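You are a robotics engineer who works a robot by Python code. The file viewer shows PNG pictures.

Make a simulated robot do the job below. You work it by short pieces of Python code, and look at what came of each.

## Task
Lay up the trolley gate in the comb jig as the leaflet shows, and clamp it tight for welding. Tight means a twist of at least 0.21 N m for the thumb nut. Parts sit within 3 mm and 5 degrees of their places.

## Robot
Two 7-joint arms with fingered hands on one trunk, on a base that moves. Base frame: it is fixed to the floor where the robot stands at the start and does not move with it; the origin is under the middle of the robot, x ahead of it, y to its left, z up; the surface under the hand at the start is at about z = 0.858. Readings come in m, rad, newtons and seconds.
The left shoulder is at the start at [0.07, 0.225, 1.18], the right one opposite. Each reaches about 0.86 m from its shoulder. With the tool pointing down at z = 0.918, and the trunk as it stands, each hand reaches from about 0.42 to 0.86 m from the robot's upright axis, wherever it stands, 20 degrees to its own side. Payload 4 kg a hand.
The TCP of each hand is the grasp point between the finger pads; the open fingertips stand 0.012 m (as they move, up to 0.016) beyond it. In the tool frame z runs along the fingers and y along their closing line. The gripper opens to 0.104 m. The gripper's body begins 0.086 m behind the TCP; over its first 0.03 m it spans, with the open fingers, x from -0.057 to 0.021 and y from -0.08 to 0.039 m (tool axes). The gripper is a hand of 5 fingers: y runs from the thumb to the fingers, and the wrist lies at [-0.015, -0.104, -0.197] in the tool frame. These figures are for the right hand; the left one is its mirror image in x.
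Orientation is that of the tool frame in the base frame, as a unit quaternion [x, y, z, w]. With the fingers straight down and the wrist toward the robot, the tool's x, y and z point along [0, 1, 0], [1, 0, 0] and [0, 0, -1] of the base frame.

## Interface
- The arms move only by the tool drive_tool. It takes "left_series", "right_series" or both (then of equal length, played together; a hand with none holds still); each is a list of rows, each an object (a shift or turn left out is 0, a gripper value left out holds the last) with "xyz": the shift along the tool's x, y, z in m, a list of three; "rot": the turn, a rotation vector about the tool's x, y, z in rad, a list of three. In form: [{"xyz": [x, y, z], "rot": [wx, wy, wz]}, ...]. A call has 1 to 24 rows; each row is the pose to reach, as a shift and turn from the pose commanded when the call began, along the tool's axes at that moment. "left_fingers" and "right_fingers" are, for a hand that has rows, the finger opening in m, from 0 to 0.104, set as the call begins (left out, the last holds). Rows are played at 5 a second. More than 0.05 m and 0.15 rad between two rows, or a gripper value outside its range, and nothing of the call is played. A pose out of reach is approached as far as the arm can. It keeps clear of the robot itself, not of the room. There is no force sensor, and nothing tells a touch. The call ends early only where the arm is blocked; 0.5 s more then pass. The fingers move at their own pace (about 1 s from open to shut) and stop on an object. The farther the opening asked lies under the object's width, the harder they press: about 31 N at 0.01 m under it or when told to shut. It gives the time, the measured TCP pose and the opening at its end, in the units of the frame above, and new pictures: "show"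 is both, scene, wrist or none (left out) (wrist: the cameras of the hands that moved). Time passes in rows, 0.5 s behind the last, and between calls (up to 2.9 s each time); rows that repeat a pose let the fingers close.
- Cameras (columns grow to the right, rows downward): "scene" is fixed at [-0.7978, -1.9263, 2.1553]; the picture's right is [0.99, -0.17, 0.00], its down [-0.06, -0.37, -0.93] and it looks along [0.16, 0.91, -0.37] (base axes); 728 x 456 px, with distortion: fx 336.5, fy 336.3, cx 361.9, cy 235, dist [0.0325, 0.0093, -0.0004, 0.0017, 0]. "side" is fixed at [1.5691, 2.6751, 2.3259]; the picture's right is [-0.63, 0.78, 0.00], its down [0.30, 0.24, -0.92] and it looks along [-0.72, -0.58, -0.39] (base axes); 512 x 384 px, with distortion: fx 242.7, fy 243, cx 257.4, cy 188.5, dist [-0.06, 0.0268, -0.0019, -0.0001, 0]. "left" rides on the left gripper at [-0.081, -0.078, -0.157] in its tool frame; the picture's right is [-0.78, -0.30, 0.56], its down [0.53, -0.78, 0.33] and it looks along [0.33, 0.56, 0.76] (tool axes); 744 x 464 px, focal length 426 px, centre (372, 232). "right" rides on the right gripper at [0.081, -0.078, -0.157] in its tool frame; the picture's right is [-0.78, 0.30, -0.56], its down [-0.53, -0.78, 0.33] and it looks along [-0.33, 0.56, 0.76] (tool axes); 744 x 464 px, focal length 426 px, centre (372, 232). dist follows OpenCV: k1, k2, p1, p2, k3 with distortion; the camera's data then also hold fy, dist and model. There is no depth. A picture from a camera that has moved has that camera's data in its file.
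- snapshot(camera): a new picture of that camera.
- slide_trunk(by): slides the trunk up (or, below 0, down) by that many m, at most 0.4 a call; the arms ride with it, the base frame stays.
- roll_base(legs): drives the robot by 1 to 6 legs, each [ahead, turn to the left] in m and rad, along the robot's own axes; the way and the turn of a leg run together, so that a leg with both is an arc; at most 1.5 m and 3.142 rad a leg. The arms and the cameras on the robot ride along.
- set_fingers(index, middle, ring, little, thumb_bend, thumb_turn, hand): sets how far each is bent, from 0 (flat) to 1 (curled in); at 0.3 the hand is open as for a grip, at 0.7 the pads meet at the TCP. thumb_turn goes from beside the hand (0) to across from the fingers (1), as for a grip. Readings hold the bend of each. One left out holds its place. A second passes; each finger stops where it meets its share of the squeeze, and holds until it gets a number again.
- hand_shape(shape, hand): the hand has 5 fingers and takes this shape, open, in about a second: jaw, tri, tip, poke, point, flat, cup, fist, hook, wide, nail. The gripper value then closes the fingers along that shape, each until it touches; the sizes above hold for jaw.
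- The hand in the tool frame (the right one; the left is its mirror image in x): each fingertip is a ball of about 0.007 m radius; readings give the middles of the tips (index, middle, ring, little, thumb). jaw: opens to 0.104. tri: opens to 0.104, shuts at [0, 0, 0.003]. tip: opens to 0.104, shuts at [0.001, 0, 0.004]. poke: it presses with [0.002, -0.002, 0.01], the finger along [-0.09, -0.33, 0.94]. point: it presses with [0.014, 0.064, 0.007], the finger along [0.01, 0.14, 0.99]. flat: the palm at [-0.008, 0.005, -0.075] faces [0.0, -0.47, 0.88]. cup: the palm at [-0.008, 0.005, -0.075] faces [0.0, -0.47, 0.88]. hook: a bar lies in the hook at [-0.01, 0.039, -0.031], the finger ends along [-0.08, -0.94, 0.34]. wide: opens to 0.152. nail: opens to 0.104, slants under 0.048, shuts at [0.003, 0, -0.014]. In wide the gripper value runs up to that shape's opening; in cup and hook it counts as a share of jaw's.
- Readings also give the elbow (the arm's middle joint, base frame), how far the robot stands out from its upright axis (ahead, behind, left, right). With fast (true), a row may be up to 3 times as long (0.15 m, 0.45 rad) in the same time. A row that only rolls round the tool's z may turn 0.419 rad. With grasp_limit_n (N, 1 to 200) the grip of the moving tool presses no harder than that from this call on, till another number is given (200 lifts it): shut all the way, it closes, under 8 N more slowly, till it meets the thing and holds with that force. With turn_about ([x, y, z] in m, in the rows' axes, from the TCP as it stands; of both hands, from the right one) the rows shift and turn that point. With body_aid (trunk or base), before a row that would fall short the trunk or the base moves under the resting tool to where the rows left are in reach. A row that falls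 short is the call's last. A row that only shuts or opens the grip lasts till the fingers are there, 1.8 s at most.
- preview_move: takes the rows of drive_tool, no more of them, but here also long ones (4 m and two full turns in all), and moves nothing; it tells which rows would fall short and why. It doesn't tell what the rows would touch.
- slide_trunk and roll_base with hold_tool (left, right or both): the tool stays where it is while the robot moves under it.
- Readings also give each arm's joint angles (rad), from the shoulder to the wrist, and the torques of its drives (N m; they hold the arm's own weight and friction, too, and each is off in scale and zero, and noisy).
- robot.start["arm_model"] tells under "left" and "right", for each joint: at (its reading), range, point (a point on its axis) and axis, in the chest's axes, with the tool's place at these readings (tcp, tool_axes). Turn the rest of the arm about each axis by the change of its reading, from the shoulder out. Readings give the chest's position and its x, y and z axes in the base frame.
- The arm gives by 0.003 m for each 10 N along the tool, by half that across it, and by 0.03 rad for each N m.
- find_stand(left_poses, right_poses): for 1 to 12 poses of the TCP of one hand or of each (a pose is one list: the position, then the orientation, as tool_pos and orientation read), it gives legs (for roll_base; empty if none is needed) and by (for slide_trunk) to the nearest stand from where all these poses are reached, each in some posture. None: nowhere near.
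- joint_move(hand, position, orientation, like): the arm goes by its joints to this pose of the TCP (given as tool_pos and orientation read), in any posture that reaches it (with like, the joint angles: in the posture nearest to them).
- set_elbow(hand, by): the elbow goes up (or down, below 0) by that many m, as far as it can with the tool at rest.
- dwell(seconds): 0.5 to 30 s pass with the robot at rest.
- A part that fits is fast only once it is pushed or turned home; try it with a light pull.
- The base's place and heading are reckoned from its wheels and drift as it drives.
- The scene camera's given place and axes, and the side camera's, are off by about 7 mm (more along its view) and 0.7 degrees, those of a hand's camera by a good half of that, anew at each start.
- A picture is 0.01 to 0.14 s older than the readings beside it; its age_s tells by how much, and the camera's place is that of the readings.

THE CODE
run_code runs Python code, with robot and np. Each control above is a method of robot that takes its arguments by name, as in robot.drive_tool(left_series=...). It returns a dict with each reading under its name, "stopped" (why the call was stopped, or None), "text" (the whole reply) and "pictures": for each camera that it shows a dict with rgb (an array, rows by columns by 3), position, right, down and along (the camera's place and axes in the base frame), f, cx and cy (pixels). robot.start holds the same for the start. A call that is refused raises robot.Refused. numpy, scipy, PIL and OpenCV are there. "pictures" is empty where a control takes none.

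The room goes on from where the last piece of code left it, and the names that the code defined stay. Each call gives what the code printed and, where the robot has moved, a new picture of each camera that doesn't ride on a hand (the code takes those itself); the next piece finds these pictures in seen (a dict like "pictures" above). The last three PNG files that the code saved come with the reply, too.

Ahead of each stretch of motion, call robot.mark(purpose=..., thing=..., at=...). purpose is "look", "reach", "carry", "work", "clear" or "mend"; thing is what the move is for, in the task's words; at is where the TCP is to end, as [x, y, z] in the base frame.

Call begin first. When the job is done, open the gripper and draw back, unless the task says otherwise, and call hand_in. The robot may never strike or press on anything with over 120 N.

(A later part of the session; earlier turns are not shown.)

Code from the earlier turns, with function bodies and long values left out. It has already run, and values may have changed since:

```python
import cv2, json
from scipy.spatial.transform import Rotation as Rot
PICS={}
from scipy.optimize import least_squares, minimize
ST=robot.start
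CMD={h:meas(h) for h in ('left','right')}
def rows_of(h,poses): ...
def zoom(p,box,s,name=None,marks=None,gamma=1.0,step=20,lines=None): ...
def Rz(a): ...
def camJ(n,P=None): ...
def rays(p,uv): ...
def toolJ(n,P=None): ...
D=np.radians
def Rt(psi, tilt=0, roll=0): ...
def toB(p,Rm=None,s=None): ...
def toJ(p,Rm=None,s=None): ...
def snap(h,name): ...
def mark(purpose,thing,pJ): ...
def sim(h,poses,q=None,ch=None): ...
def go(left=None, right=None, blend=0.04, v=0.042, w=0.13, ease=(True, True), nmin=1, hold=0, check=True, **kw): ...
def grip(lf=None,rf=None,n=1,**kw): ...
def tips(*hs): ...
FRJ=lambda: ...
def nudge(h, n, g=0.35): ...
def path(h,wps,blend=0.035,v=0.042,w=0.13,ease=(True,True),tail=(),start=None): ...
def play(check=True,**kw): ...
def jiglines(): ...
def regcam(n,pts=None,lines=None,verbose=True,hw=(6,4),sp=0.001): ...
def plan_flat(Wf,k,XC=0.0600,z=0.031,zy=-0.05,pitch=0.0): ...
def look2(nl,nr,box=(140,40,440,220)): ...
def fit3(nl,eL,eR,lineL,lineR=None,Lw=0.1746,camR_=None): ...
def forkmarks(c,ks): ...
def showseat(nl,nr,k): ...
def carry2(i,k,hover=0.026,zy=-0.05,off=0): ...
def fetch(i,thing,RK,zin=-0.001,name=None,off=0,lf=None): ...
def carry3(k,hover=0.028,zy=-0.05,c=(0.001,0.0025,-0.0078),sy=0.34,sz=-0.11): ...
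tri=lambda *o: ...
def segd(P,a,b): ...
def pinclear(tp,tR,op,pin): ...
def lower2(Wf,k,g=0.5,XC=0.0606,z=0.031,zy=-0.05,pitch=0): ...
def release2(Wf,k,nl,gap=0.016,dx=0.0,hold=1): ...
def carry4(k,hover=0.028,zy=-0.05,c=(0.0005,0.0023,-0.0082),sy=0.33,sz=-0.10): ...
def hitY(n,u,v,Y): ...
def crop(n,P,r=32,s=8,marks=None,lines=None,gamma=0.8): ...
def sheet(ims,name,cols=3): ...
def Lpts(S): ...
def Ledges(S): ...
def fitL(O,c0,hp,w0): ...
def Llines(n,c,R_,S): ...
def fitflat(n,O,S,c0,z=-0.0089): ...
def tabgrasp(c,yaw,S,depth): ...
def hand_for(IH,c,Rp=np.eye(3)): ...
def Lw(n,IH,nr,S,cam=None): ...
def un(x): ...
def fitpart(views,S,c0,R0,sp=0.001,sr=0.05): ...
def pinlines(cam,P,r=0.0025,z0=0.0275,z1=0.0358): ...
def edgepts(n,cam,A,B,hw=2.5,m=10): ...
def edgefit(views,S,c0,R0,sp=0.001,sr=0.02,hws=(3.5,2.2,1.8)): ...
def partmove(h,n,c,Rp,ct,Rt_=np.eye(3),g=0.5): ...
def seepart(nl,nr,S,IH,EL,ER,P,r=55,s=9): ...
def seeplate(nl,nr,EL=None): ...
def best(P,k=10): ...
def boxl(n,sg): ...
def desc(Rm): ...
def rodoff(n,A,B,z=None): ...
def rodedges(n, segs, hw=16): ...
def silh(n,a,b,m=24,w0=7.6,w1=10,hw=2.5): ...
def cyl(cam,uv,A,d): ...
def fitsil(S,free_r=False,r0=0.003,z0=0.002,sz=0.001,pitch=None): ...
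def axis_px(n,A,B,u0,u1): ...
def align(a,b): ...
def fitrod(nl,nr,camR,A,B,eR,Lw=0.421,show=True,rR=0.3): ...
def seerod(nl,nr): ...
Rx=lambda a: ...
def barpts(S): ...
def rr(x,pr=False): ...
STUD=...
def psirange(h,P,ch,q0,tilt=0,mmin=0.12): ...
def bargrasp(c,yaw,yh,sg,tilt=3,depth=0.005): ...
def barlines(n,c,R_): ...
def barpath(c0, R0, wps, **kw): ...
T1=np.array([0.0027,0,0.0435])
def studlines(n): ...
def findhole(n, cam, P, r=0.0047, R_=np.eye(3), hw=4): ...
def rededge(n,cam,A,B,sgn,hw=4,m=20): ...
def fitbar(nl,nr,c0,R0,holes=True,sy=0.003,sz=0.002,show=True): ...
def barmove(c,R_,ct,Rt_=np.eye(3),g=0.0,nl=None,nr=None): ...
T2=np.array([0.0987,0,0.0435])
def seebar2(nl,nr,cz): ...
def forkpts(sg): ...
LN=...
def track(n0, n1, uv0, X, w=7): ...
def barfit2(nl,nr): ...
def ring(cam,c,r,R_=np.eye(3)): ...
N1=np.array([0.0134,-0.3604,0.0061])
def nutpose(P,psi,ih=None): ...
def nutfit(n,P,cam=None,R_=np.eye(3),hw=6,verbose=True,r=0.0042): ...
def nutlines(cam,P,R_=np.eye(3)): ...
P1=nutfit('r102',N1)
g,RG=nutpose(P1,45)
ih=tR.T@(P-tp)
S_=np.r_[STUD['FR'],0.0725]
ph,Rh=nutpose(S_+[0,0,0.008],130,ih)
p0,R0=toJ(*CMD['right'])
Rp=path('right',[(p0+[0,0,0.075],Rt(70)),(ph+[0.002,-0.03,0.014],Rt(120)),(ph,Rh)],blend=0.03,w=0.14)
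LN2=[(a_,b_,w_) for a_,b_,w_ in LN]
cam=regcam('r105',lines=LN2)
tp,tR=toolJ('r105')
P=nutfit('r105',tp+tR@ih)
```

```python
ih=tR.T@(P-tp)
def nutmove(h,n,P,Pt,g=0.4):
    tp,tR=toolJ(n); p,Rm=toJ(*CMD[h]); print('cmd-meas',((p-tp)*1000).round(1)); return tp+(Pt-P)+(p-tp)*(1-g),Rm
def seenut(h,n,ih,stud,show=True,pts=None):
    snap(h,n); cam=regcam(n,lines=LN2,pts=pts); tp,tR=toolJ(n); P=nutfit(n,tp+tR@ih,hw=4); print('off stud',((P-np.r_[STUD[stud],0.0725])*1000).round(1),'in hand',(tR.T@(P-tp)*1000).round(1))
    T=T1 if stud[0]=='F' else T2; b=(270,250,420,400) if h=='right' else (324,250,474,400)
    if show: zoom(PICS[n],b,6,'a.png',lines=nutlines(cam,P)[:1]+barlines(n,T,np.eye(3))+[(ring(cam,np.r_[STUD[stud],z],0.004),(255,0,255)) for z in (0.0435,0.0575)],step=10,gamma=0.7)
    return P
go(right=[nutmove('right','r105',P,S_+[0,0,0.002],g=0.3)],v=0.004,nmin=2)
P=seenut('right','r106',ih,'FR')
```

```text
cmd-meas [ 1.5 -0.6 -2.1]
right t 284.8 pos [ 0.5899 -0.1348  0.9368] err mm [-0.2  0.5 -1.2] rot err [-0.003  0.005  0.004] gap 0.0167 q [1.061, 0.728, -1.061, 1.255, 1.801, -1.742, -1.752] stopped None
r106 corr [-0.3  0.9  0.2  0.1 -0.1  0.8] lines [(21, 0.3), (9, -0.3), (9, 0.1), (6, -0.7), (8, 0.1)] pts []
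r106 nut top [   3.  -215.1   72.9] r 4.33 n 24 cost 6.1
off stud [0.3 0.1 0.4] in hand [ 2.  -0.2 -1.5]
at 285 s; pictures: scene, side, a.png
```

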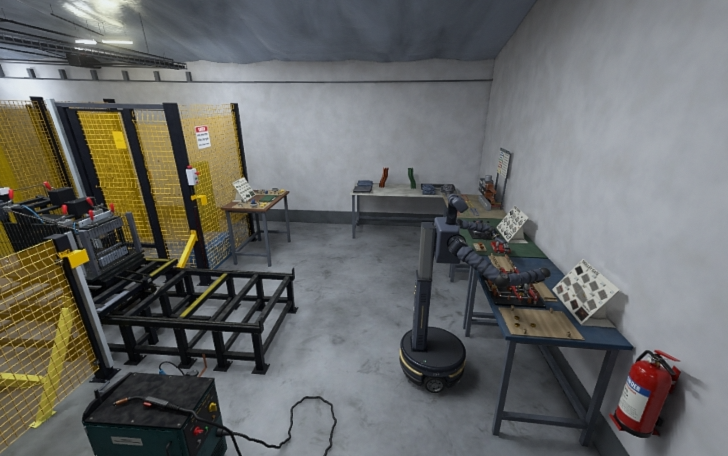

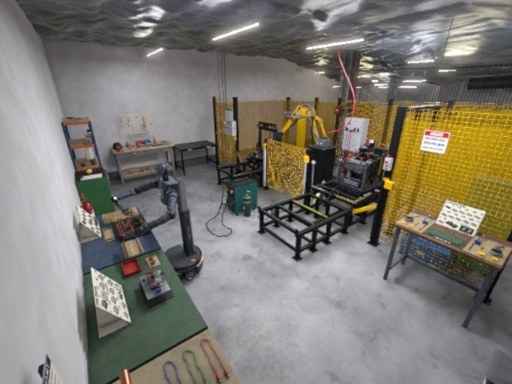

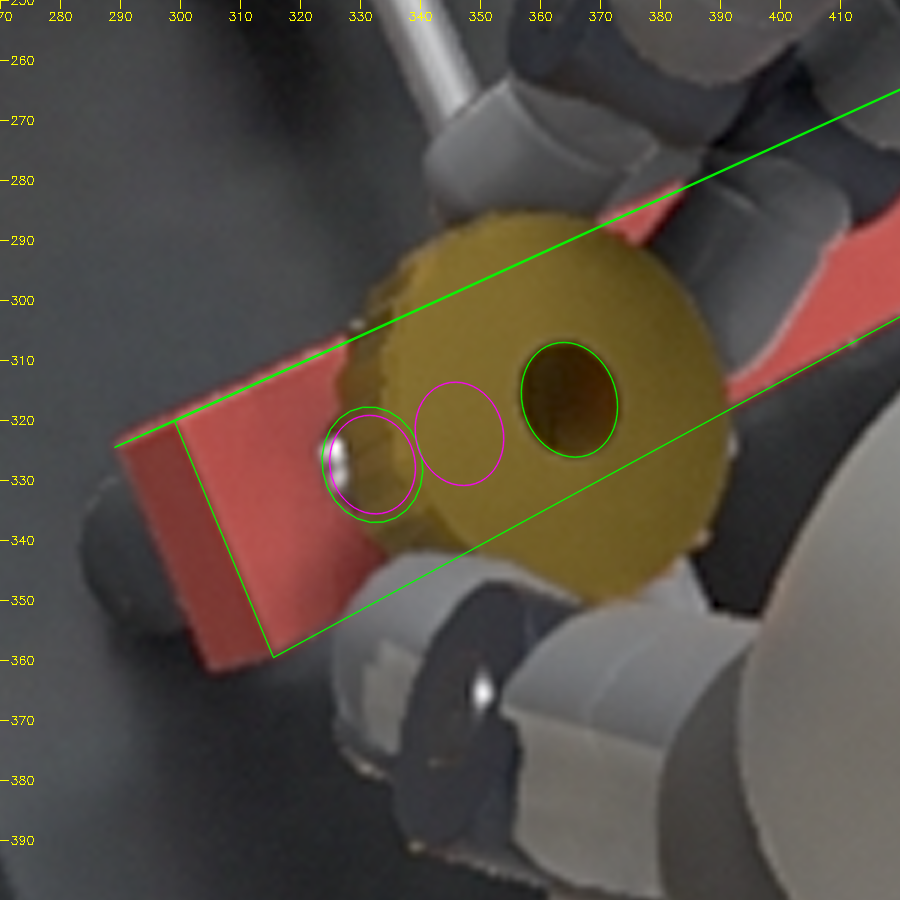

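```python
tips('right')
def nutsil(n,cam,P,R_=np.eye(3),hw=5):
    im=np.asarray(PICS[n]['rgb']).astype(np.float32); y=(im[...,1]-im[...,2])/(im[...,1]+im[...,2]+20)
    pts=np.vstack([ring(cam,P-R_[:,2]*z,0.0143,R_) for z in (0.001,0.009)]); hull=cv2.convexHull(pts.astype(np.float32))[:,0]; c0=hull.mean(0); out=[]
    for a_ in np.linspace(0,2*np.pi,60,endpoint=False):
        d=np.array([np.cos(a_),np.sin(a_)]); s=np.arange(18,48,0.2); Q=(c0+s[:,None]*d).astype(np.float32)
        pr=cv2.remap(y,Q[None,:,0],Q[None,:,1],cv2.INTER_LINEAR)[0]; hi=np.median(pr[:15]); lo=np.median(pr[-15:])
        if hi-lo<0.12: continue
        j=np.where(pr<(hi+lo)/2)[0]
        if len(j): out.append(c0+d*s[j[0]])
    return np.array(out)
def nutpose6(n,P,cam=None,free=False,par=None,show=True,sz=0.001):
    cam=cam or camJ(n); S=nutsil(n,cam,P); Hh=findhole(n,cam,P,r=0.0043,hw=3); par=NPAR if par is None else par
    def mod(x): return P+x[:3],Rot.from_rotvec([x[3],x[4],0]).as_matrix()
    def rr(x):
        c,R_=mod(x); r,z0,z1=x[5:8]
        pts=np.vstack([ring(cam,c-R_[:,2]*z,r,R_) for z in (z0,z1)]).astype(np.float64); m=pts.mean(0)
        # support-function distance along each point's own outward direction
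        dirs=np.c_[np.cos(np.linspace(0,2*np.pi,180,endpoint=False)),np.sin(np.linspace(0,2*np.pi,180,endpoint=False))]; sup=(pts@dirs.T).max(0)
        ds=(S@dirs.T-sup).max(1)
        d=np.array([rays(cam,u) for u in Hh]); t=((c-cam['position'])@R_[:,2])/(d@R_[:,2]); dh=np.linalg.norm(cam['position']+d*t[:,None]-c,axis=1)-0.0043
        return np.r_[ds/0.5,dh/0.00012,x[2]/sz,(x[5:8]-par)/(0.002 if free else 1e-6),x[3:5]/(0.002 if free else 0.3)]
    s=least_squares(rr,np.r_[np.zeros(5),par],x_scale=[.001]*3+[.02]*2+[.001]*3,loss='cauchy',f_scale=0.8); c,R_=mod(s.x)
    print(n,'top',(c*1000).round(1),'tilt deg',np.degrees(s.x[3:5]).round(1),'bottom',((c-R_[:,2]*0.015)*1000).round(1),'par',(s.x[5:]*1000).round(2),'cost',round(s.cost,1))
    im=crop(n,c-[0,0,0.004],r=50,s=6,marks=S,lines=[ring(cam,c-R_[:,2]*z,s.x[5],R_) for z in s.x[6:8]]+[ring(cam,c,0.0043,R_)],gamma=0.7)
    return c,R_,s.x[5:],im
NPAR=np.array([0.0143,0.001,0.009])
_,_,NPAR,i0=nutpose6('r104',np.array([0.015,-0.3604,0.0061]),free=True,sz=0.0002)
o1=nutpose6('r105',np.array([0.0003,-0.2141,0.0826])); o2=nutpose6('r106',P)
sheet([i0,o1[3],o2[3]],'a.png',3)
```

```text
right 0.0167 [[9.4, 16.4, 4.6], [-9.6, 16.2, 3.4], [0.9, -19.1, 4.4]] [0.61, 0.63, 1.0, 1.0, 0.63, 1.0]
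r104 top [  15.  -360.4    6.1] tilt deg [-0. -0.] bottom [  15.  -360.4   -8.9] par [14.39  0.99  8.95] cost 21.4
r105 top [   0.3 -213.9   82.4] tilt deg [ 1.5 -1.9] bottom [   0.8 -213.6   67.4] par [14.39  0.99  8.95] cost 25.9
r106 top [   3.  -215.1   73. ] tilt deg [ 2.4 -2.2] bottom [   3.6 -214.5   58.1] par [14.39  0.99  8.95] cost 32.3
at 285 s; pictures: a.png
```

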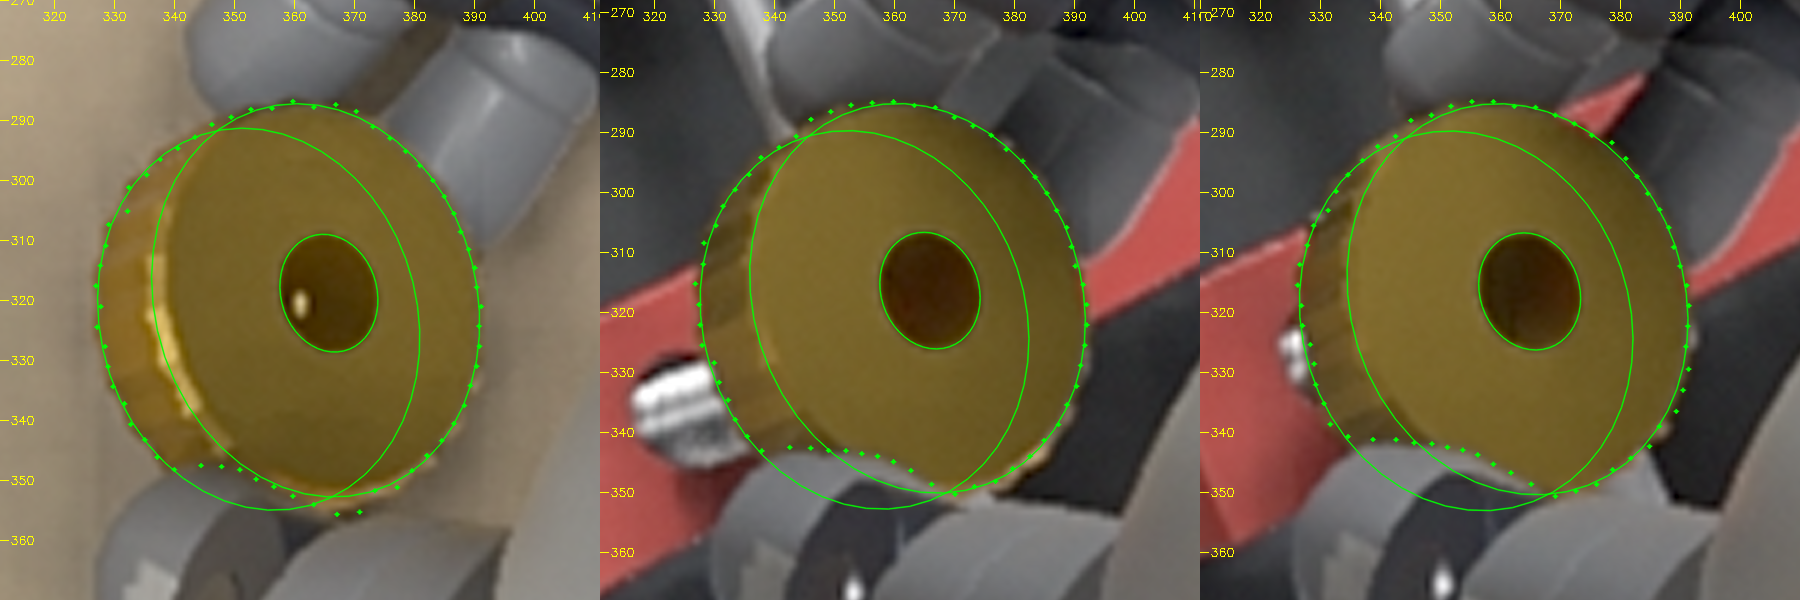

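```python
c,Rn=o2[0],o2[1]
def nutalign(h,n,c,Rn,stud,zb,lev=0.8,g=0.0):
    tp,tR=toolJ(n); p,Rm=toJ(*CMD[h]); b=c-Rn[:,2]*0.015
    dR=Rot.from_rotvec(-lev*Rot.from_matrix(Rn).as_rotvec()).as_matrix()
    tn=np.r_[STUD[stud],zb]+dR@(tp-b); print('move',((tn-tp)*1000).round(1),'cmd-meas',((p-tp)*1000).round(1)); return tn+(p-tp)*(1-g),dR@Rm
p1,R1=nutalign('right','r106',c,Rn,'FR',0.0583)
play(right=[toB(p1+[0,0,z],R1) for z in (0,-0.0003,-0.0015,-0.003)])
def look(h,n,ih,stud):
    snap(h,n); cam=regcam(n,lines=LN2,verbose=False); tp,tR=toolJ(n); P=nutfit(n,tp+tR@ih,hw=4,verbose=False); c,Rn,_,im=nutpose6(n,P)
    print('  hand',(tp*1000).round(1),'cmd',(toJ(*CMD[h])[0]*1000).round(1),'in hand',(tR.T@(c-tp)*1000).round(1),'off stud',((c-Rn[:,2]*0.015-np.r_[STUD[stud],0.0575])*1000).round(1)); tips(h)
    T=T1 if stud[0]=='F' else T2; b=(270,250,420,400) if h=='right' else (324,250,474,400)
    sheet([zoom(PICS[n],b,5,None,lines=barlines(n,T,np.eye(3))+[(ring(cam,np.r_[STUD[stud],z],0.004),(255,0,255)) for z in (0.0435,0.0575)],step=10,gamma=0.7),im],'a.png',2)
    return c,Rn
ih=np.array([0.002,-0.0002,-0.0015])
c,Rn=look('right','r107',ih,'FR'); print(ST['right_joint torques'],PICS['r106']['st']['right_joint torques'])
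```

```text
move [-0.5 -0.2  0.2] cmd-meas [ 0.6 -1.1  0.1]
right t 285.8 pos [ 0.59   -0.1346  0.936 ] err mm [0.4 0.8 0.8] rot err [-0.    -0.     0.004] gap 0.0174 q [1.073, 0.71, -1.075, 1.234, 1.789, -1.763, -1.735] stopped None
r107 top [   3.  -215.1   72.1] tilt deg [ 2.  -2.2] bottom [   3.5 -214.6   57.1] par [14.39  0.99  8.95] cost 34.9
  hand [   4.3 -213.9   70.2] cmd [   4.5 -215.    68.7] in hand [ 1.9 -0.1 -1.8] off stud [ 0.8  0.6 -0.4]
right 0.0174 [[9.4, 16.4, 4.6], [-8.9, 17.4, 2.5], [0.9, -19.1, 2.4]] [0.61, 0.63, 1.0, 1.0, 0.63, 1.0]
[17.84, 5.63, 6.08, 1.98, 0.83, -0.33, -0.32] [18.31, 5.56, 6.35, 2.29, 0.87, -0.34, -0.31]
at 286 s; pictures: scene, side, a.png
```

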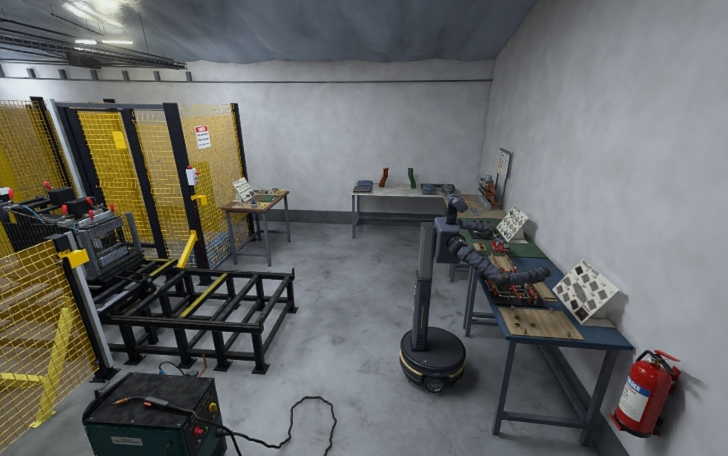

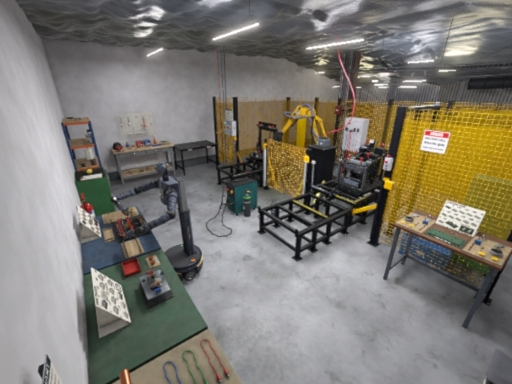

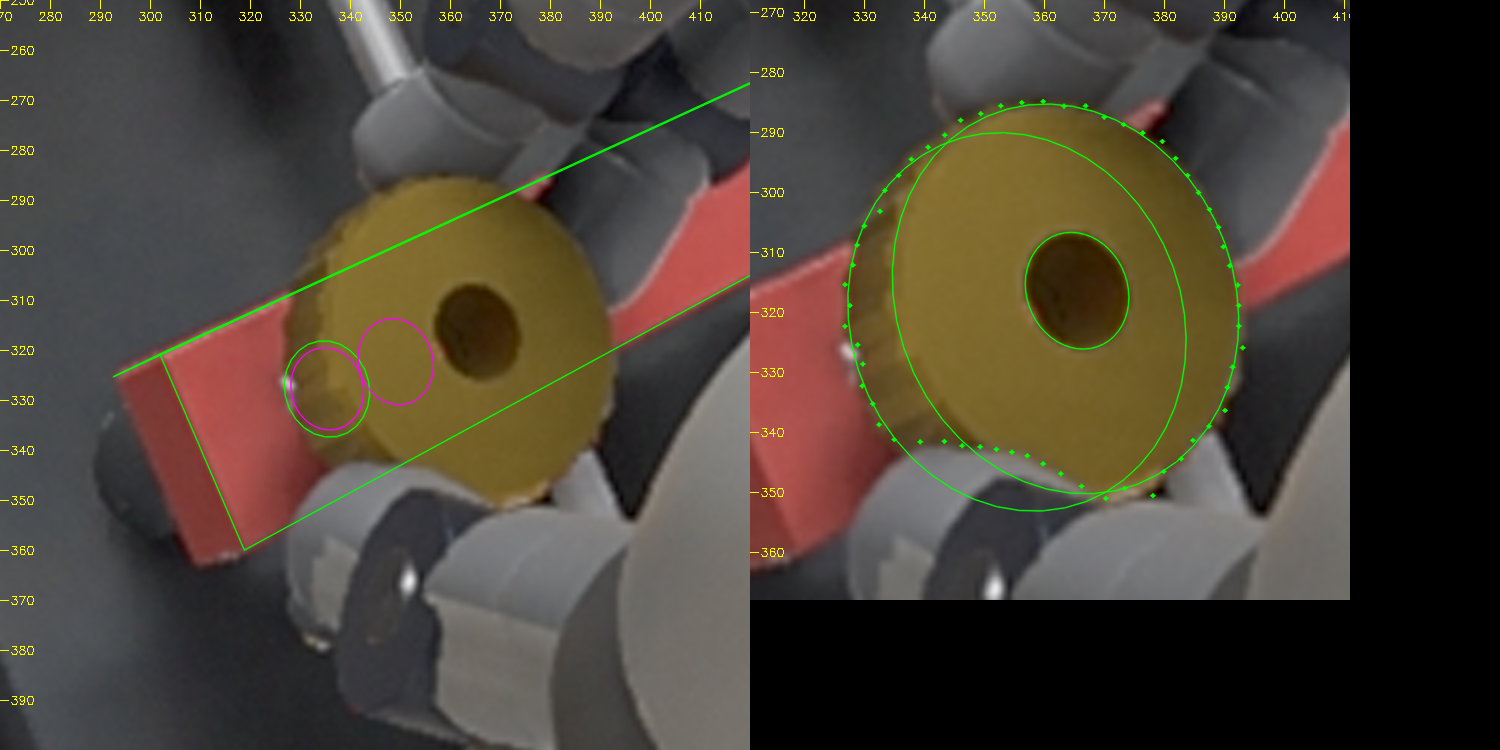

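```python
def orbit(h,axis,dpsi,dz,step=0.14,ease=True,start=None):
    p,Rm=toJ(*(start or CMD[h])); A=np.r_[axis[:2],0.0]; n=int(np.ceil(abs(D(dpsi))/step))
    w=np.ones(n+ (1 if ease else 0))
    if ease: w[0]=w[-1]=0.5
    fs=np.cumsum(w)/w.sum()
    return [toB(A+Rz(D(dpsi)*f)@(p-A)+[0,0,dz*f],Rz(D(dpsi)*f)@Rm) for f in fs]
p,Rm=toJ(*CMD['right']); tp,tR=toolJ('r107')
ax=STUD['FR']+(p-tp)[:2]*0.5
mark('work','thumb nut',p)
rows=orbit('right',ax,-85,-0.0008); print(sim('right',rows))
play(right=rows)
c,Rn=look('right','r108',ih,'FR'); print(ST['right_joint torques'])
```

```text
(array([0.31, 0.4 , 0.49, 0.57, 0.66, 0.75, 0.84, 0.88, 0.81, 0.75, 0.7 , 0.67]), array([ 0.86,  1.12, -1.06,  1.84,  1.37, -0.88, -0.13]))
right t 288.6 pos [ 0.5888 -0.1366  0.9341] err mm [ 0.6  0.9 -0.3] rot err [ 0.005 -0.001  0.001] gap 0.0174 q [0.827, 1.11, -1.016, 1.848, 1.367, -0.895, -0.133] stopped None
r108 top [   4.  -214.5   69. ] tilt deg [-2.8 -0.6] bottom [   4.2 -215.3   54. ] par [14.39  0.99  8.95] cost 32.0
  hand [   5.4 -215.4   66.8] cmd [   3.7 -217.4   67.9] in hand [ 1.7 -0.4 -2.1] off stud [ 1.5 -0.1 -3.5]
right 0.0174 [[9.4, 16.4, 4.6], [-7.9, 17.4, 2.8], [-0.2, -18.8, 4.0]] [0.61, 0.63, 1.0, 1.0, 0.63, 1.0]
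[12.5, 10.11, 7.55, 2.11, 0.19, 0.84, -0.34]
at 289 s; pictures: scene, side, a.png
```

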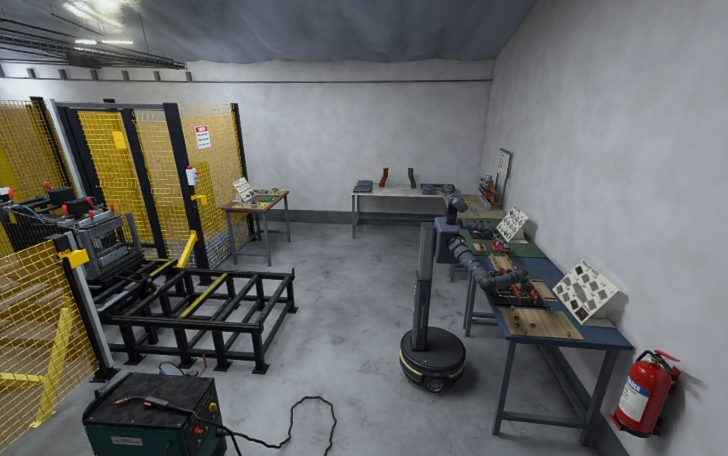

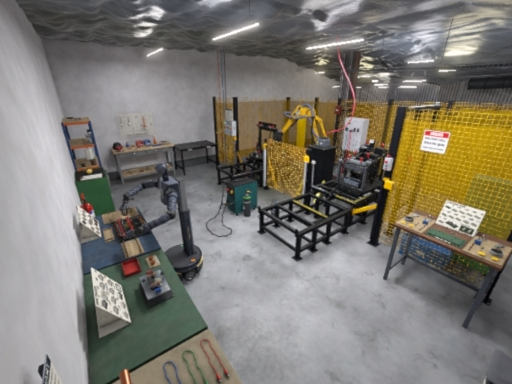

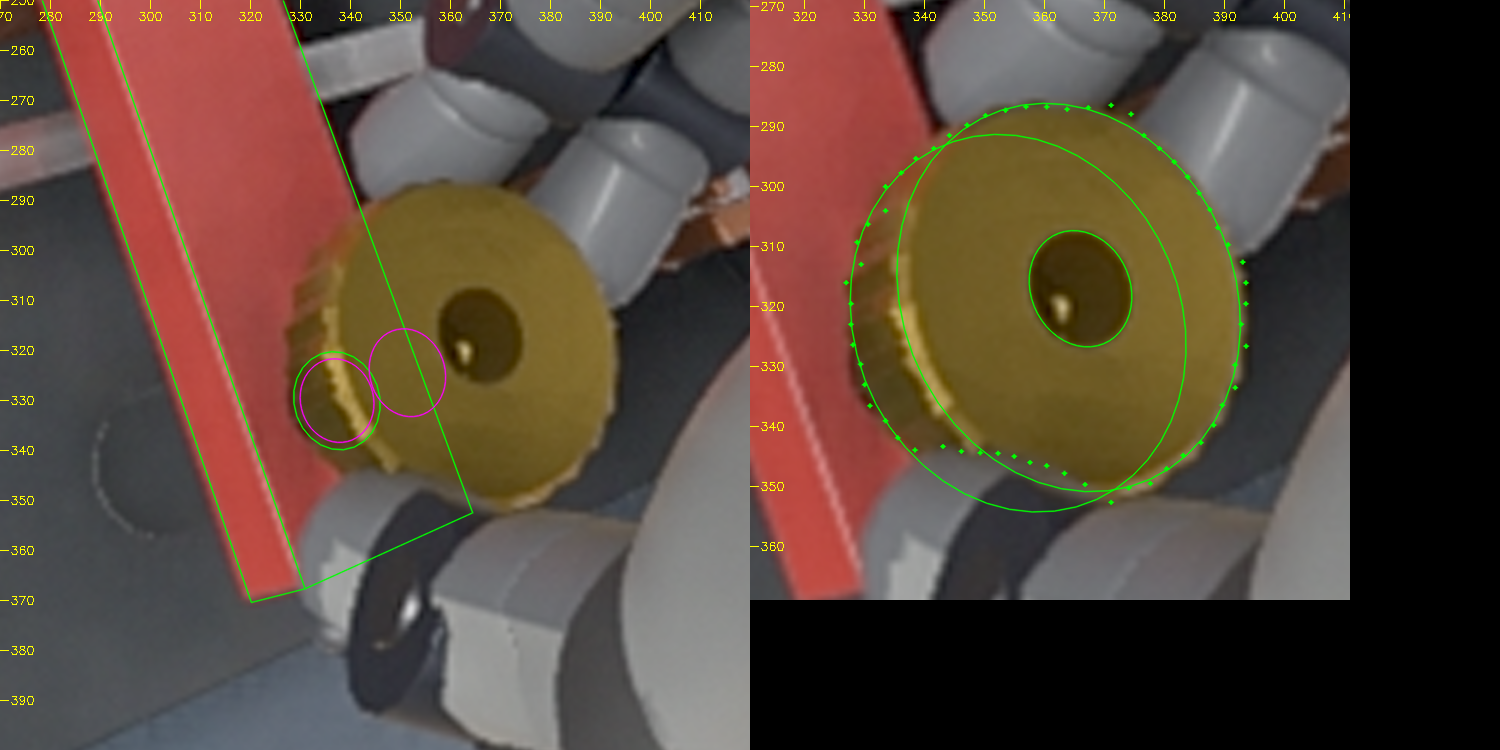

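```python
p,Rm=toJ(*CMD['right']); tp,tR=toolJ('r108')
ax=STUD['FR']+(p-tp)[:2]*0.4
rows=orbit('right',ax,-80,-0.0004); print(sim('right',rows))
play(right=rows)
def nutz(n,stud,z0,show=None,reg=True):
    cam=regcam(n,lines=LN2,verbose=False) if reg else camJ(n); P=nutfit(n,np.r_[STUD[stud],z0],hw=7,verbose=False)
    d=P-cam['position']; t=((STUD[stud]-cam['position'][:2])@d[:2])/(d[:2]@d[:2]); Q=cam['position']+d*t
    tp,tR=toolJ(n); print(n,'t',PICS[n]['st']['t'],'nut top z',round(Q[2]*1000,1),'side',round(np.linalg.norm(Q[:2]-STUD[stud])*1000,1),'in hand',(tR.T@(Q-tp)*1000).round(1),'hand',(tp*1000).round(1),desc(tR)); return Q
snap('right','r109')
for n in ('r106','r107','r108','r109'): Q=nutz(n,'FR',0.071)
tips('right'); print(ST['right_joint torques'])
zoom(PICS['r109'],(270,250,420,400),6,'a.png',lines=nutlines(camJ('r109'),Q)[:1]+barlines('r109',T1,np.eye(3)),step=10,gamma=0.7)
```

```text
(array([0.64, 0.59, 0.54, 0.5 , 0.47, 0.45, 0.43, 0.43, 0.43, 0.37, 0.32]), array([ 0.82,  0.88, -1.08,  2.06,  0.47, -1.68,  1.62]))
right t 291.1 pos [ 0.5866 -0.1372  0.9345] err mm [1.3 0.1 0.5] rot err [-0.004 -0.004  0.001] gap 0.0168 q [0.75, 0.85, -0.986, 2.065, 0.429, -1.714, 1.571] stopped None
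r106 t 284.8 nut top z 73.1 side 0.3 in hand [ 2.2 -0.3 -1.7] hand [   4.5 -213.6   71.4] [130.3  -0.    0.4]
r107 t 285.8 nut top z 72.2 side 0.3 in hand [ 2.  -0.2 -1.9] hand [   4.3 -213.9   70.2] [130.3  -0.4   2.5]
r108 t 288.6 nut top z 71.0 side 0.6 in hand [ 2.7 -1.3 -4.1] hand [   5.4 -215.4   66.8] [45.  -0.1  2.7]
r109 t 291.1 nut top z 70.2 side 0.4 in hand [ 2.7 -1.1 -3.6] hand [   2.6 -217.9   66.5] [-34.9  -0.1   2.5]
right 0.0168 [[9.4, 16.4, 4.6], [-7.9, 17.4, 2.8], [-0.2, -18.8, 4.0]] [0.61, 0.63, 1.0, 1.0, 0.63, 1.0]
[13.64, 9.03, 6.01, 1.48, -1.04, -1.06, -0.37]
at 291 s; pictures: scene, side, a.png
```

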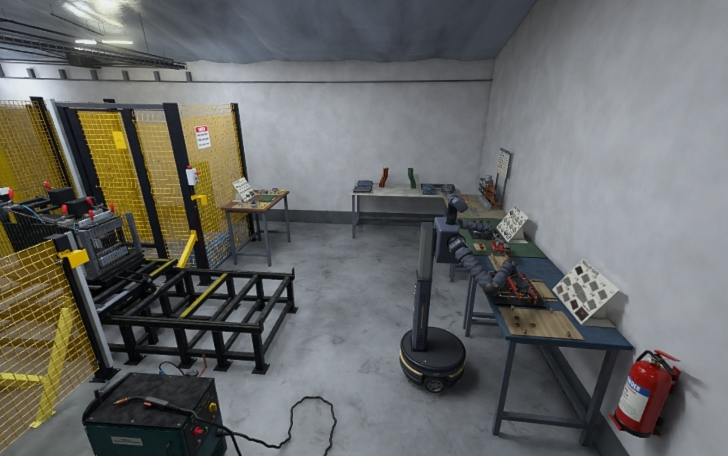

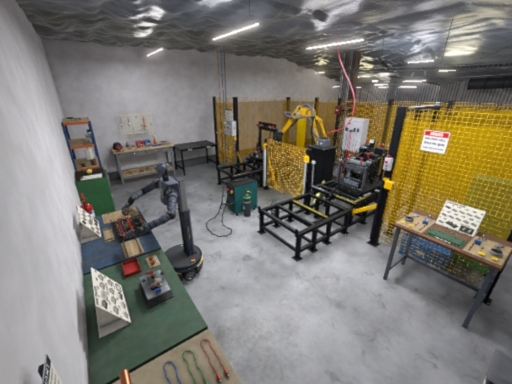

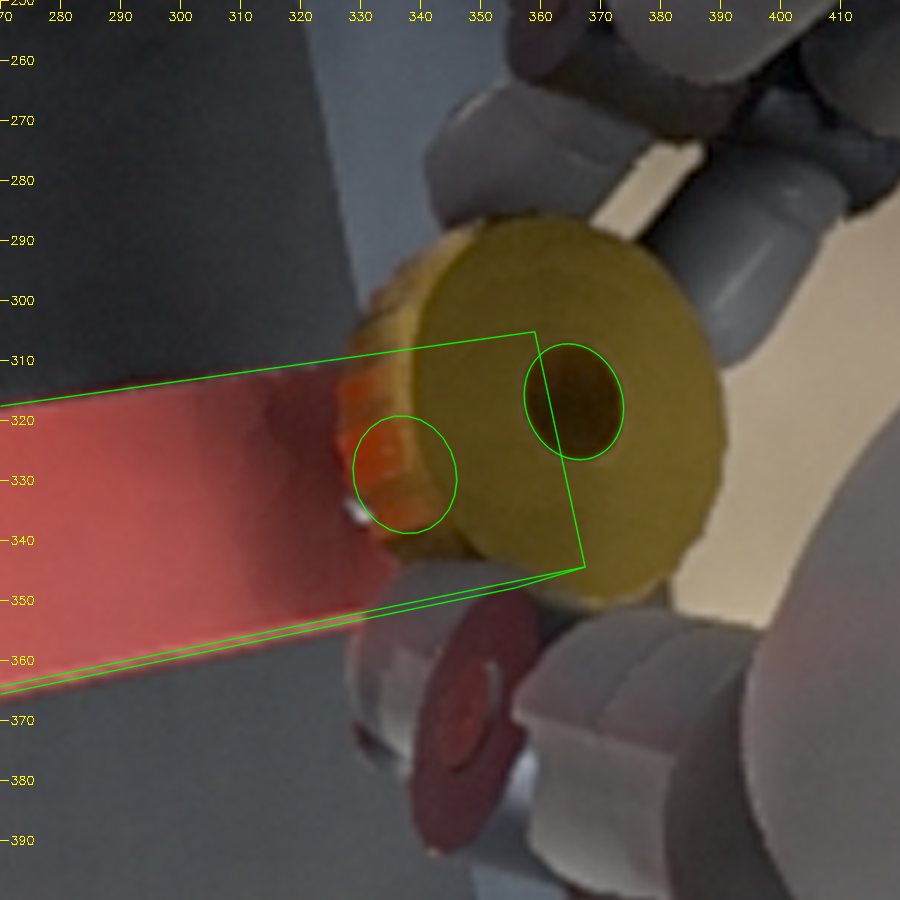

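```python
def windback(h,stud,psi1,z,step=0.14,off=(0,0),hold=1):
    # from the present pose to an upright hand centred over the stud at heading psi1
    p0,R0=toJ(*CMD[h]); psi0=PSI[h]; n=int(np.ceil(abs(D(psi1-psi0))/step)); w=np.ones(n+1); w[0]=w[-1]=0.5; fs=np.cumsum(w)/w.sum()
    A=np.r_[STUD[stud]+off,z]; E=Rt(psi0).T@R0; e=Rot.from_matrix(E).as_rotvec(); d0=Rt(psi0).T@(p0-A); d1=-np.r_[AXT[h],0]
    rows=[toB(p0,R0)]*hold
    for f in fs:
        k=min(1,f*2.5); R_=Rt(psi0+(psi1-psi0)*f); rows.append(toB(A+R_@(d0*(1-k)+d1*k),R_@Rot.from_rotvec(e*(1-k)).as_matrix()))
    PSI[h]=psi1; return rows
PSI={'right':-35,'left':-45}; AXT={'right':np.array([0.0005,-0.0007]),'left':np.array([0,-0.0007])}
rows=windback('right','FR',140,0.0683); print(len(rows),sim('right',rows))
play(right=rows,rf=0.040)
snap('right','r110'); Q=nutz('r110','FR',0.070); tips('right')
zoom(PICS['r110'],(270,250,420,400),6,'a.png',lines=nutlines(camJ('r110'),Q)+barlines('r110',T1,np.eye(3)),step=10,gamma=0.7)
```

```text
24 (array([0.31, 0.37, 0.43, 0.43, 0.43, 0.44, 0.46, 0.49, 0.52, 0.56, 0.6 , 0.65, 0.71, 0.77, 0.83, 0.89, 0.79, 0.69, 0.59, 0.51, 0.43, 0.36, 0.3 , 0.28]), array([ 1.2 ,  0.72, -1.3 ,  1.22,  1.91, -1.73, -1.93]))
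right t 297.1 pos [ 0.5884 -0.1322  0.9354] err mm [0.6 2.  0.6] rot err [ 0.006 -0.     0.002] gap 0.0411 q [1.126, 0.703, -1.166, 1.215, 1.831, -1.789, -1.906] stopped None
r110 t 297.1 nut top z 64.6 side 0.7 in hand [ 1.3 -2.5  4.5] hand [   2.4 -212.6   69.1] [140.1   0.3  -0.2]
right 0.0411 [[8.8, 26.4, 4.2], [-7.8, 27.0, 3.7], [-0.6, -27.6, 2.3]] [0.54, 0.55, 0.95, 0.96, 0.54, 1.0]
at 297 s; pictures: scene, side, a.png
```

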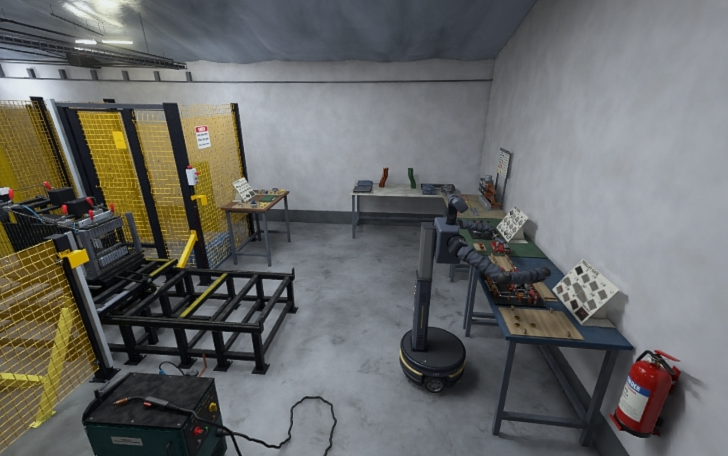

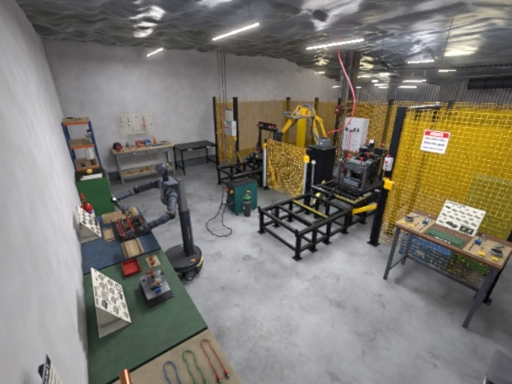

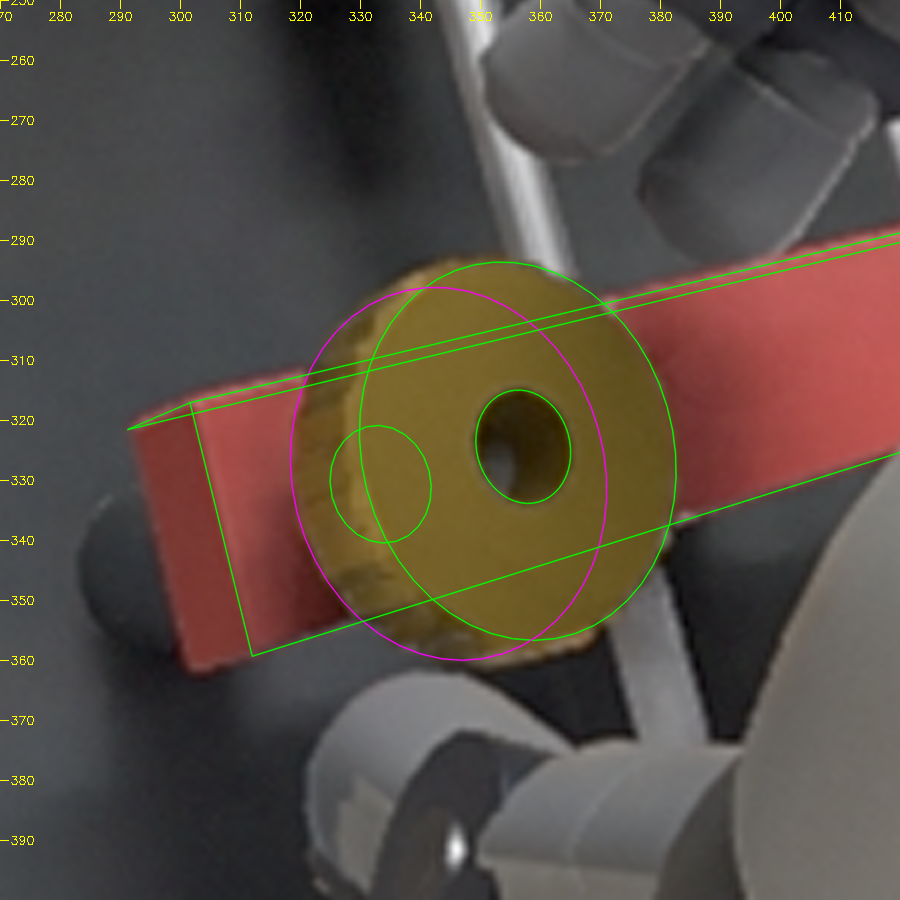

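```python
def rollrows(h,dpsi,step=0.21,hold=1,dz=0.0):
    p,Rm=toJ(*CMD[h]); n=int(np.ceil(abs(D(dpsi))/step)); w=np.ones(n+1); w[0]=w[-1]=0.5; fs=np.cumsum(w)/w.sum()
    return [toB(p,Rm)]*hold+[toB(p+[0,0,dz*f],Rz(D(dpsi)*f)@Rm) for f in fs]
nudge('right','r110',0.3)
go(right=[(np.r_[STUD['FR'],0.0628],Rt(140))],v=0.004,nmin=2)
snap('right','r111'); Q=nutz('r111','FR',0.0646)
rows=rollrows('right',-180,dz=0.0); print(len(rows), rows_of('right',rows)[3])
play(right=rows,rf=0.0,grasp_limit_n=15); PSI['right']=-40
snap('right','r112'); Q=nutz('r112','FR',0.064); tips('right'); print(ST['right_joint torques'])
sheet([zoom(PICS[n],(290,250,420,400),6,None,lines=barlines(n,T1,np.eye(3)),step=10,gamma=0.7) for n in ('r111','r112')],'a.png',2)
```

```text
right t 297.7 pos [ 0.5886 -0.1346  0.9285] err mm [ 0.8  0.5 -0.8] rot err [-0.003  0.003 -0.   ] gap 0.0411 q [1.121, 0.698, -1.171, 1.204, 1.819, -1.784, -1.913] stopped None
r111 t 297.7 nut top z 64.6 side 0.8 in hand [ 0.5 -1.2 -2.1] hand [   2.9 -214.    62.5] [140.1  -0.1   0.3]
17 {'xyz': [0.0, 0.0, 0.0], 'rot': [-1.9325424034686286e-21, 1.184513336627301e-19, 0.5235987755982989]}
right t 302.1 pos [ 0.5879 -0.1336  0.9296] err mm [0.1 1.5 0.3] rot err [-0.001  0.004  0.002] gap 0.0228 q [0.784, 0.785, -1.021, 2.014, 0.412, -1.817, 1.621] stopped None
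r112 t 302.1 nut top z 61.9 side 0.7 in hand [-0.1 -0.4  0.2] hand [   3.8 -215.4   62. ] [-39.9  -0.1  -0.2]
right 0.0228 [[9.5, 16.9, 3.0], [-9.6, 16.5, 4.3], [-0.8, -18.4, 2.5]] [0.63, 0.62, 1.0, 1.0, 0.6, 1.0]
[13.87, 6.49, 6.55, 2.57, -0.63, -0.75, -0.31]
at 302 s; pictures: scene, side, a.png
```

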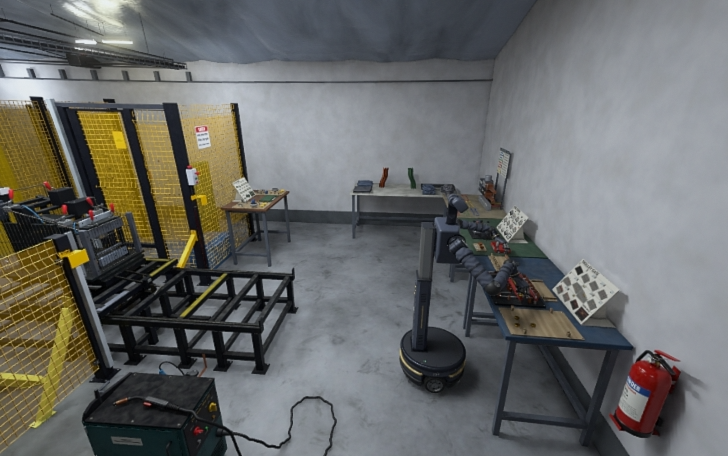

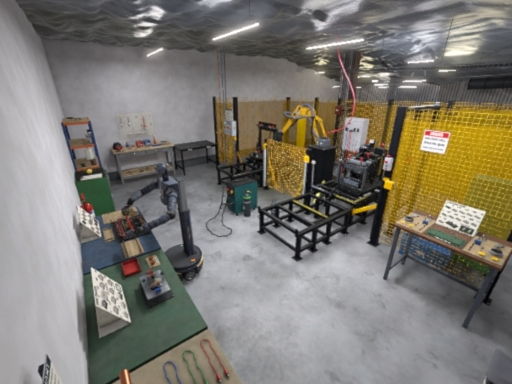

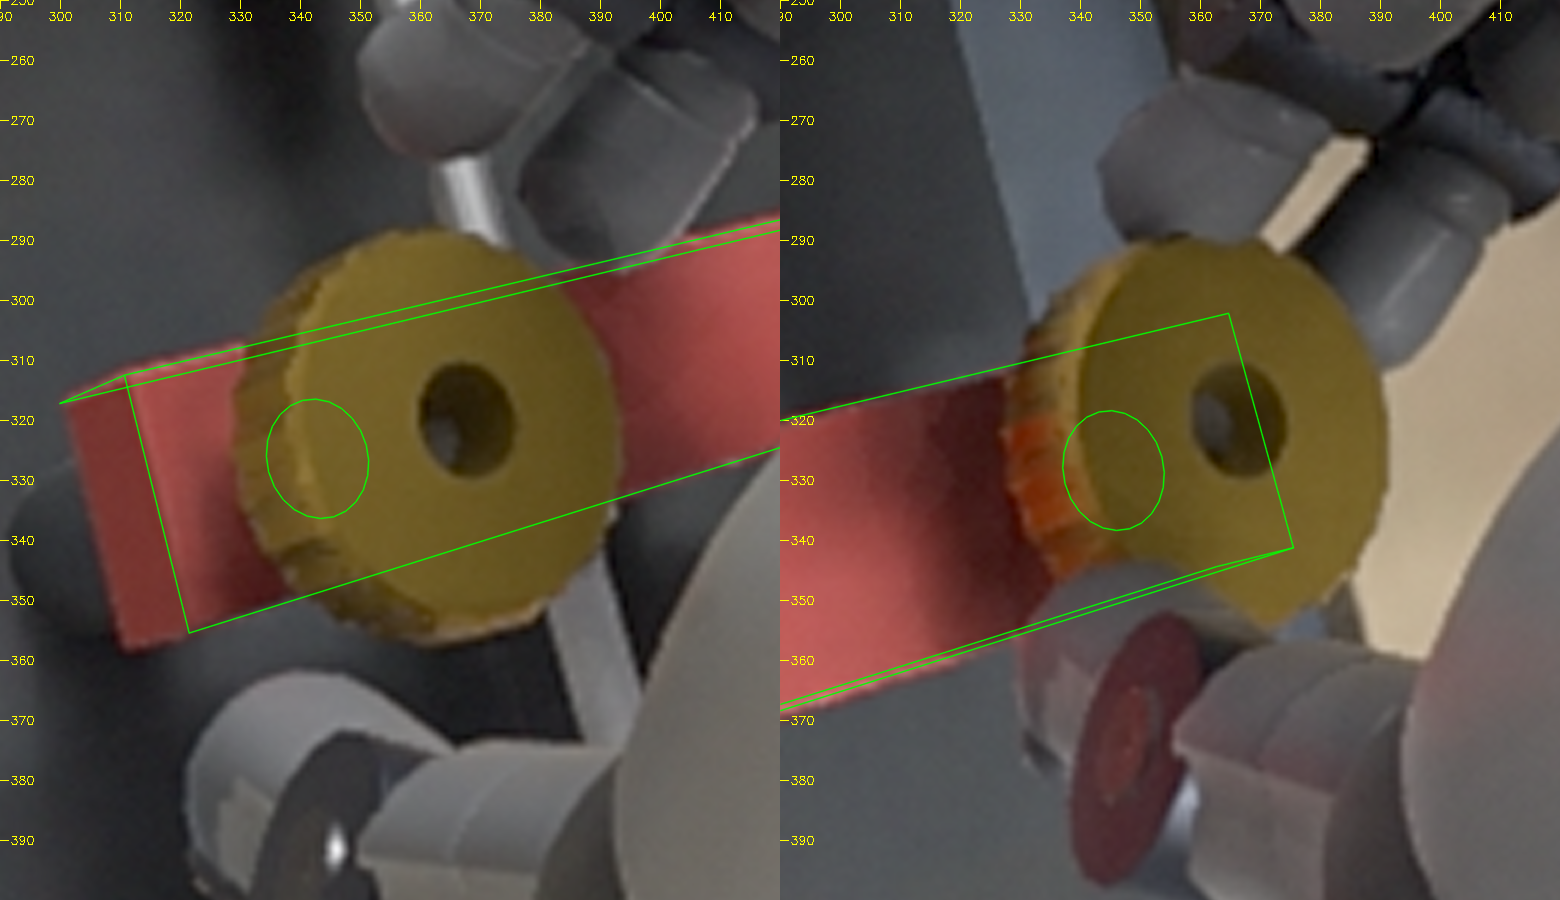

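```python
import inspect
def back(h,dpsi,dz=0.0,step=0.3):
    # open, step down by dz while the fingers part, then a pure roll
    p,Rm=toJ(*CMD[h]); p=p+[0,0,dz]; n=int(np.ceil(abs(D(dpsi))/step)); w=np.ones(n+1); w[0]=w[-1]=0.5; fs=np.cumsum(w)/w.sum()
    return [toB(p,Rm)]+[toB(p,Rz(D(dpsi)*f)@Rm) for f in fs]
mark('work','thumb nut',np.r_[STUD['FR'],0.0612])
r=play(right=back('right',180,-0.0016),rf=0.040); PSI['right']=140
print(r['text'][:1500])
snap('right','r113'); Q=nutz('r113','FR',0.0625)
zoom(PICS['r113'],(270,250,420,400),6,'a.png',lines=barlines('r113',T1,np.eye(3)),step=10,gamma=0.7)
```

```text
right t 305.2 pos [ 0.5885 -0.1356  0.9264] err mm [ 0.7 -0.5 -1.3] rot err [ 0.001 -0.002  0.006] gap 0.0407 q [1.114, 0.696, -1.171, 1.199, 1.817, -1.777, -1.927] stopped None
t: 305.2
left_tool_pos: [0.7826, 0.4501, 0.9635]
left_orientation: [0.948, 0.234, -0.076, 0.2]
left_finger_gap: 0.0414
left_shape: tri
left_bend: [0.53, 0.54, 0.95, 0.96, 0.53, 1.0]
left_fingertips: [[-0.0084, 0.0272, 0.0043], [0.0076, 0.028, 0.0042], [0.0245, -0.0069, -0.0559], [0.036, -0.0081, -0.062], [-0.0002, -0.0282, 0.0029]]
left_joint angles: [0.892, 1.136, -1.04, 1.22, 2.389, -1.009, -1.155]
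left_joint torques: [13.27, 7.38, 6.82, 1.46, 0.72, 0.07, 0.04]
left_elbow: [0.4605, 0.6827, 1.167]
right_tool_pos: [0.5885, -0.1356, 0.9264]
right_orientation: [-0.304, 0.953, 0.0, 0.001]
right_finger_gap: 0.0407
right_shape: tri
right_bend: [0.55, 0.54, 0.95, 0.96, 0.54, 1.0]
right_fingertips: [[0.0088, 0.0271, 0.004], [-0.009, 0.028, 0.0032], [-0.0255, -0.0065, -0.0556], [-0.0366, -0.0079, -0.0617], [-0.0004, -0.0276, 0.0021]]
right_joint angles: [1.114, 0.696, -1.171, 1.199, 1.817, -1.777, -1.927]
right_joint torques: [18.71, 4.23, 5.65, 1.75, 0.72, -0.53, -0.29]
right_elbow: [0.3531, -0.2568, 1.1418]
right joints allow a turn about the tool's z of: [4.363, -1.396]
trunk travel left (down, up): [-0.748, 0.192]
robot x, y, heading: [0.1489, 0.2285, -0.233]
stands out: [0.659, 0.27, 0.59, 0.498]
chest position: [0.148, 0.2244, 1.2535]
chest axes: [[0.9734, -0.2292, -0.0001], [0.2292, 0.9734, 0.0], [0.0001, 0.0, 1.0]]
r113 t 305.2 nut top z 64.1 side 0.9 in hand [ 0.2 -0.8 -3.1] hand [   3.1 -214.4   61. ] [140.3   0.   -0. ]
at 305 s; pictures: scene, side, a.png
```

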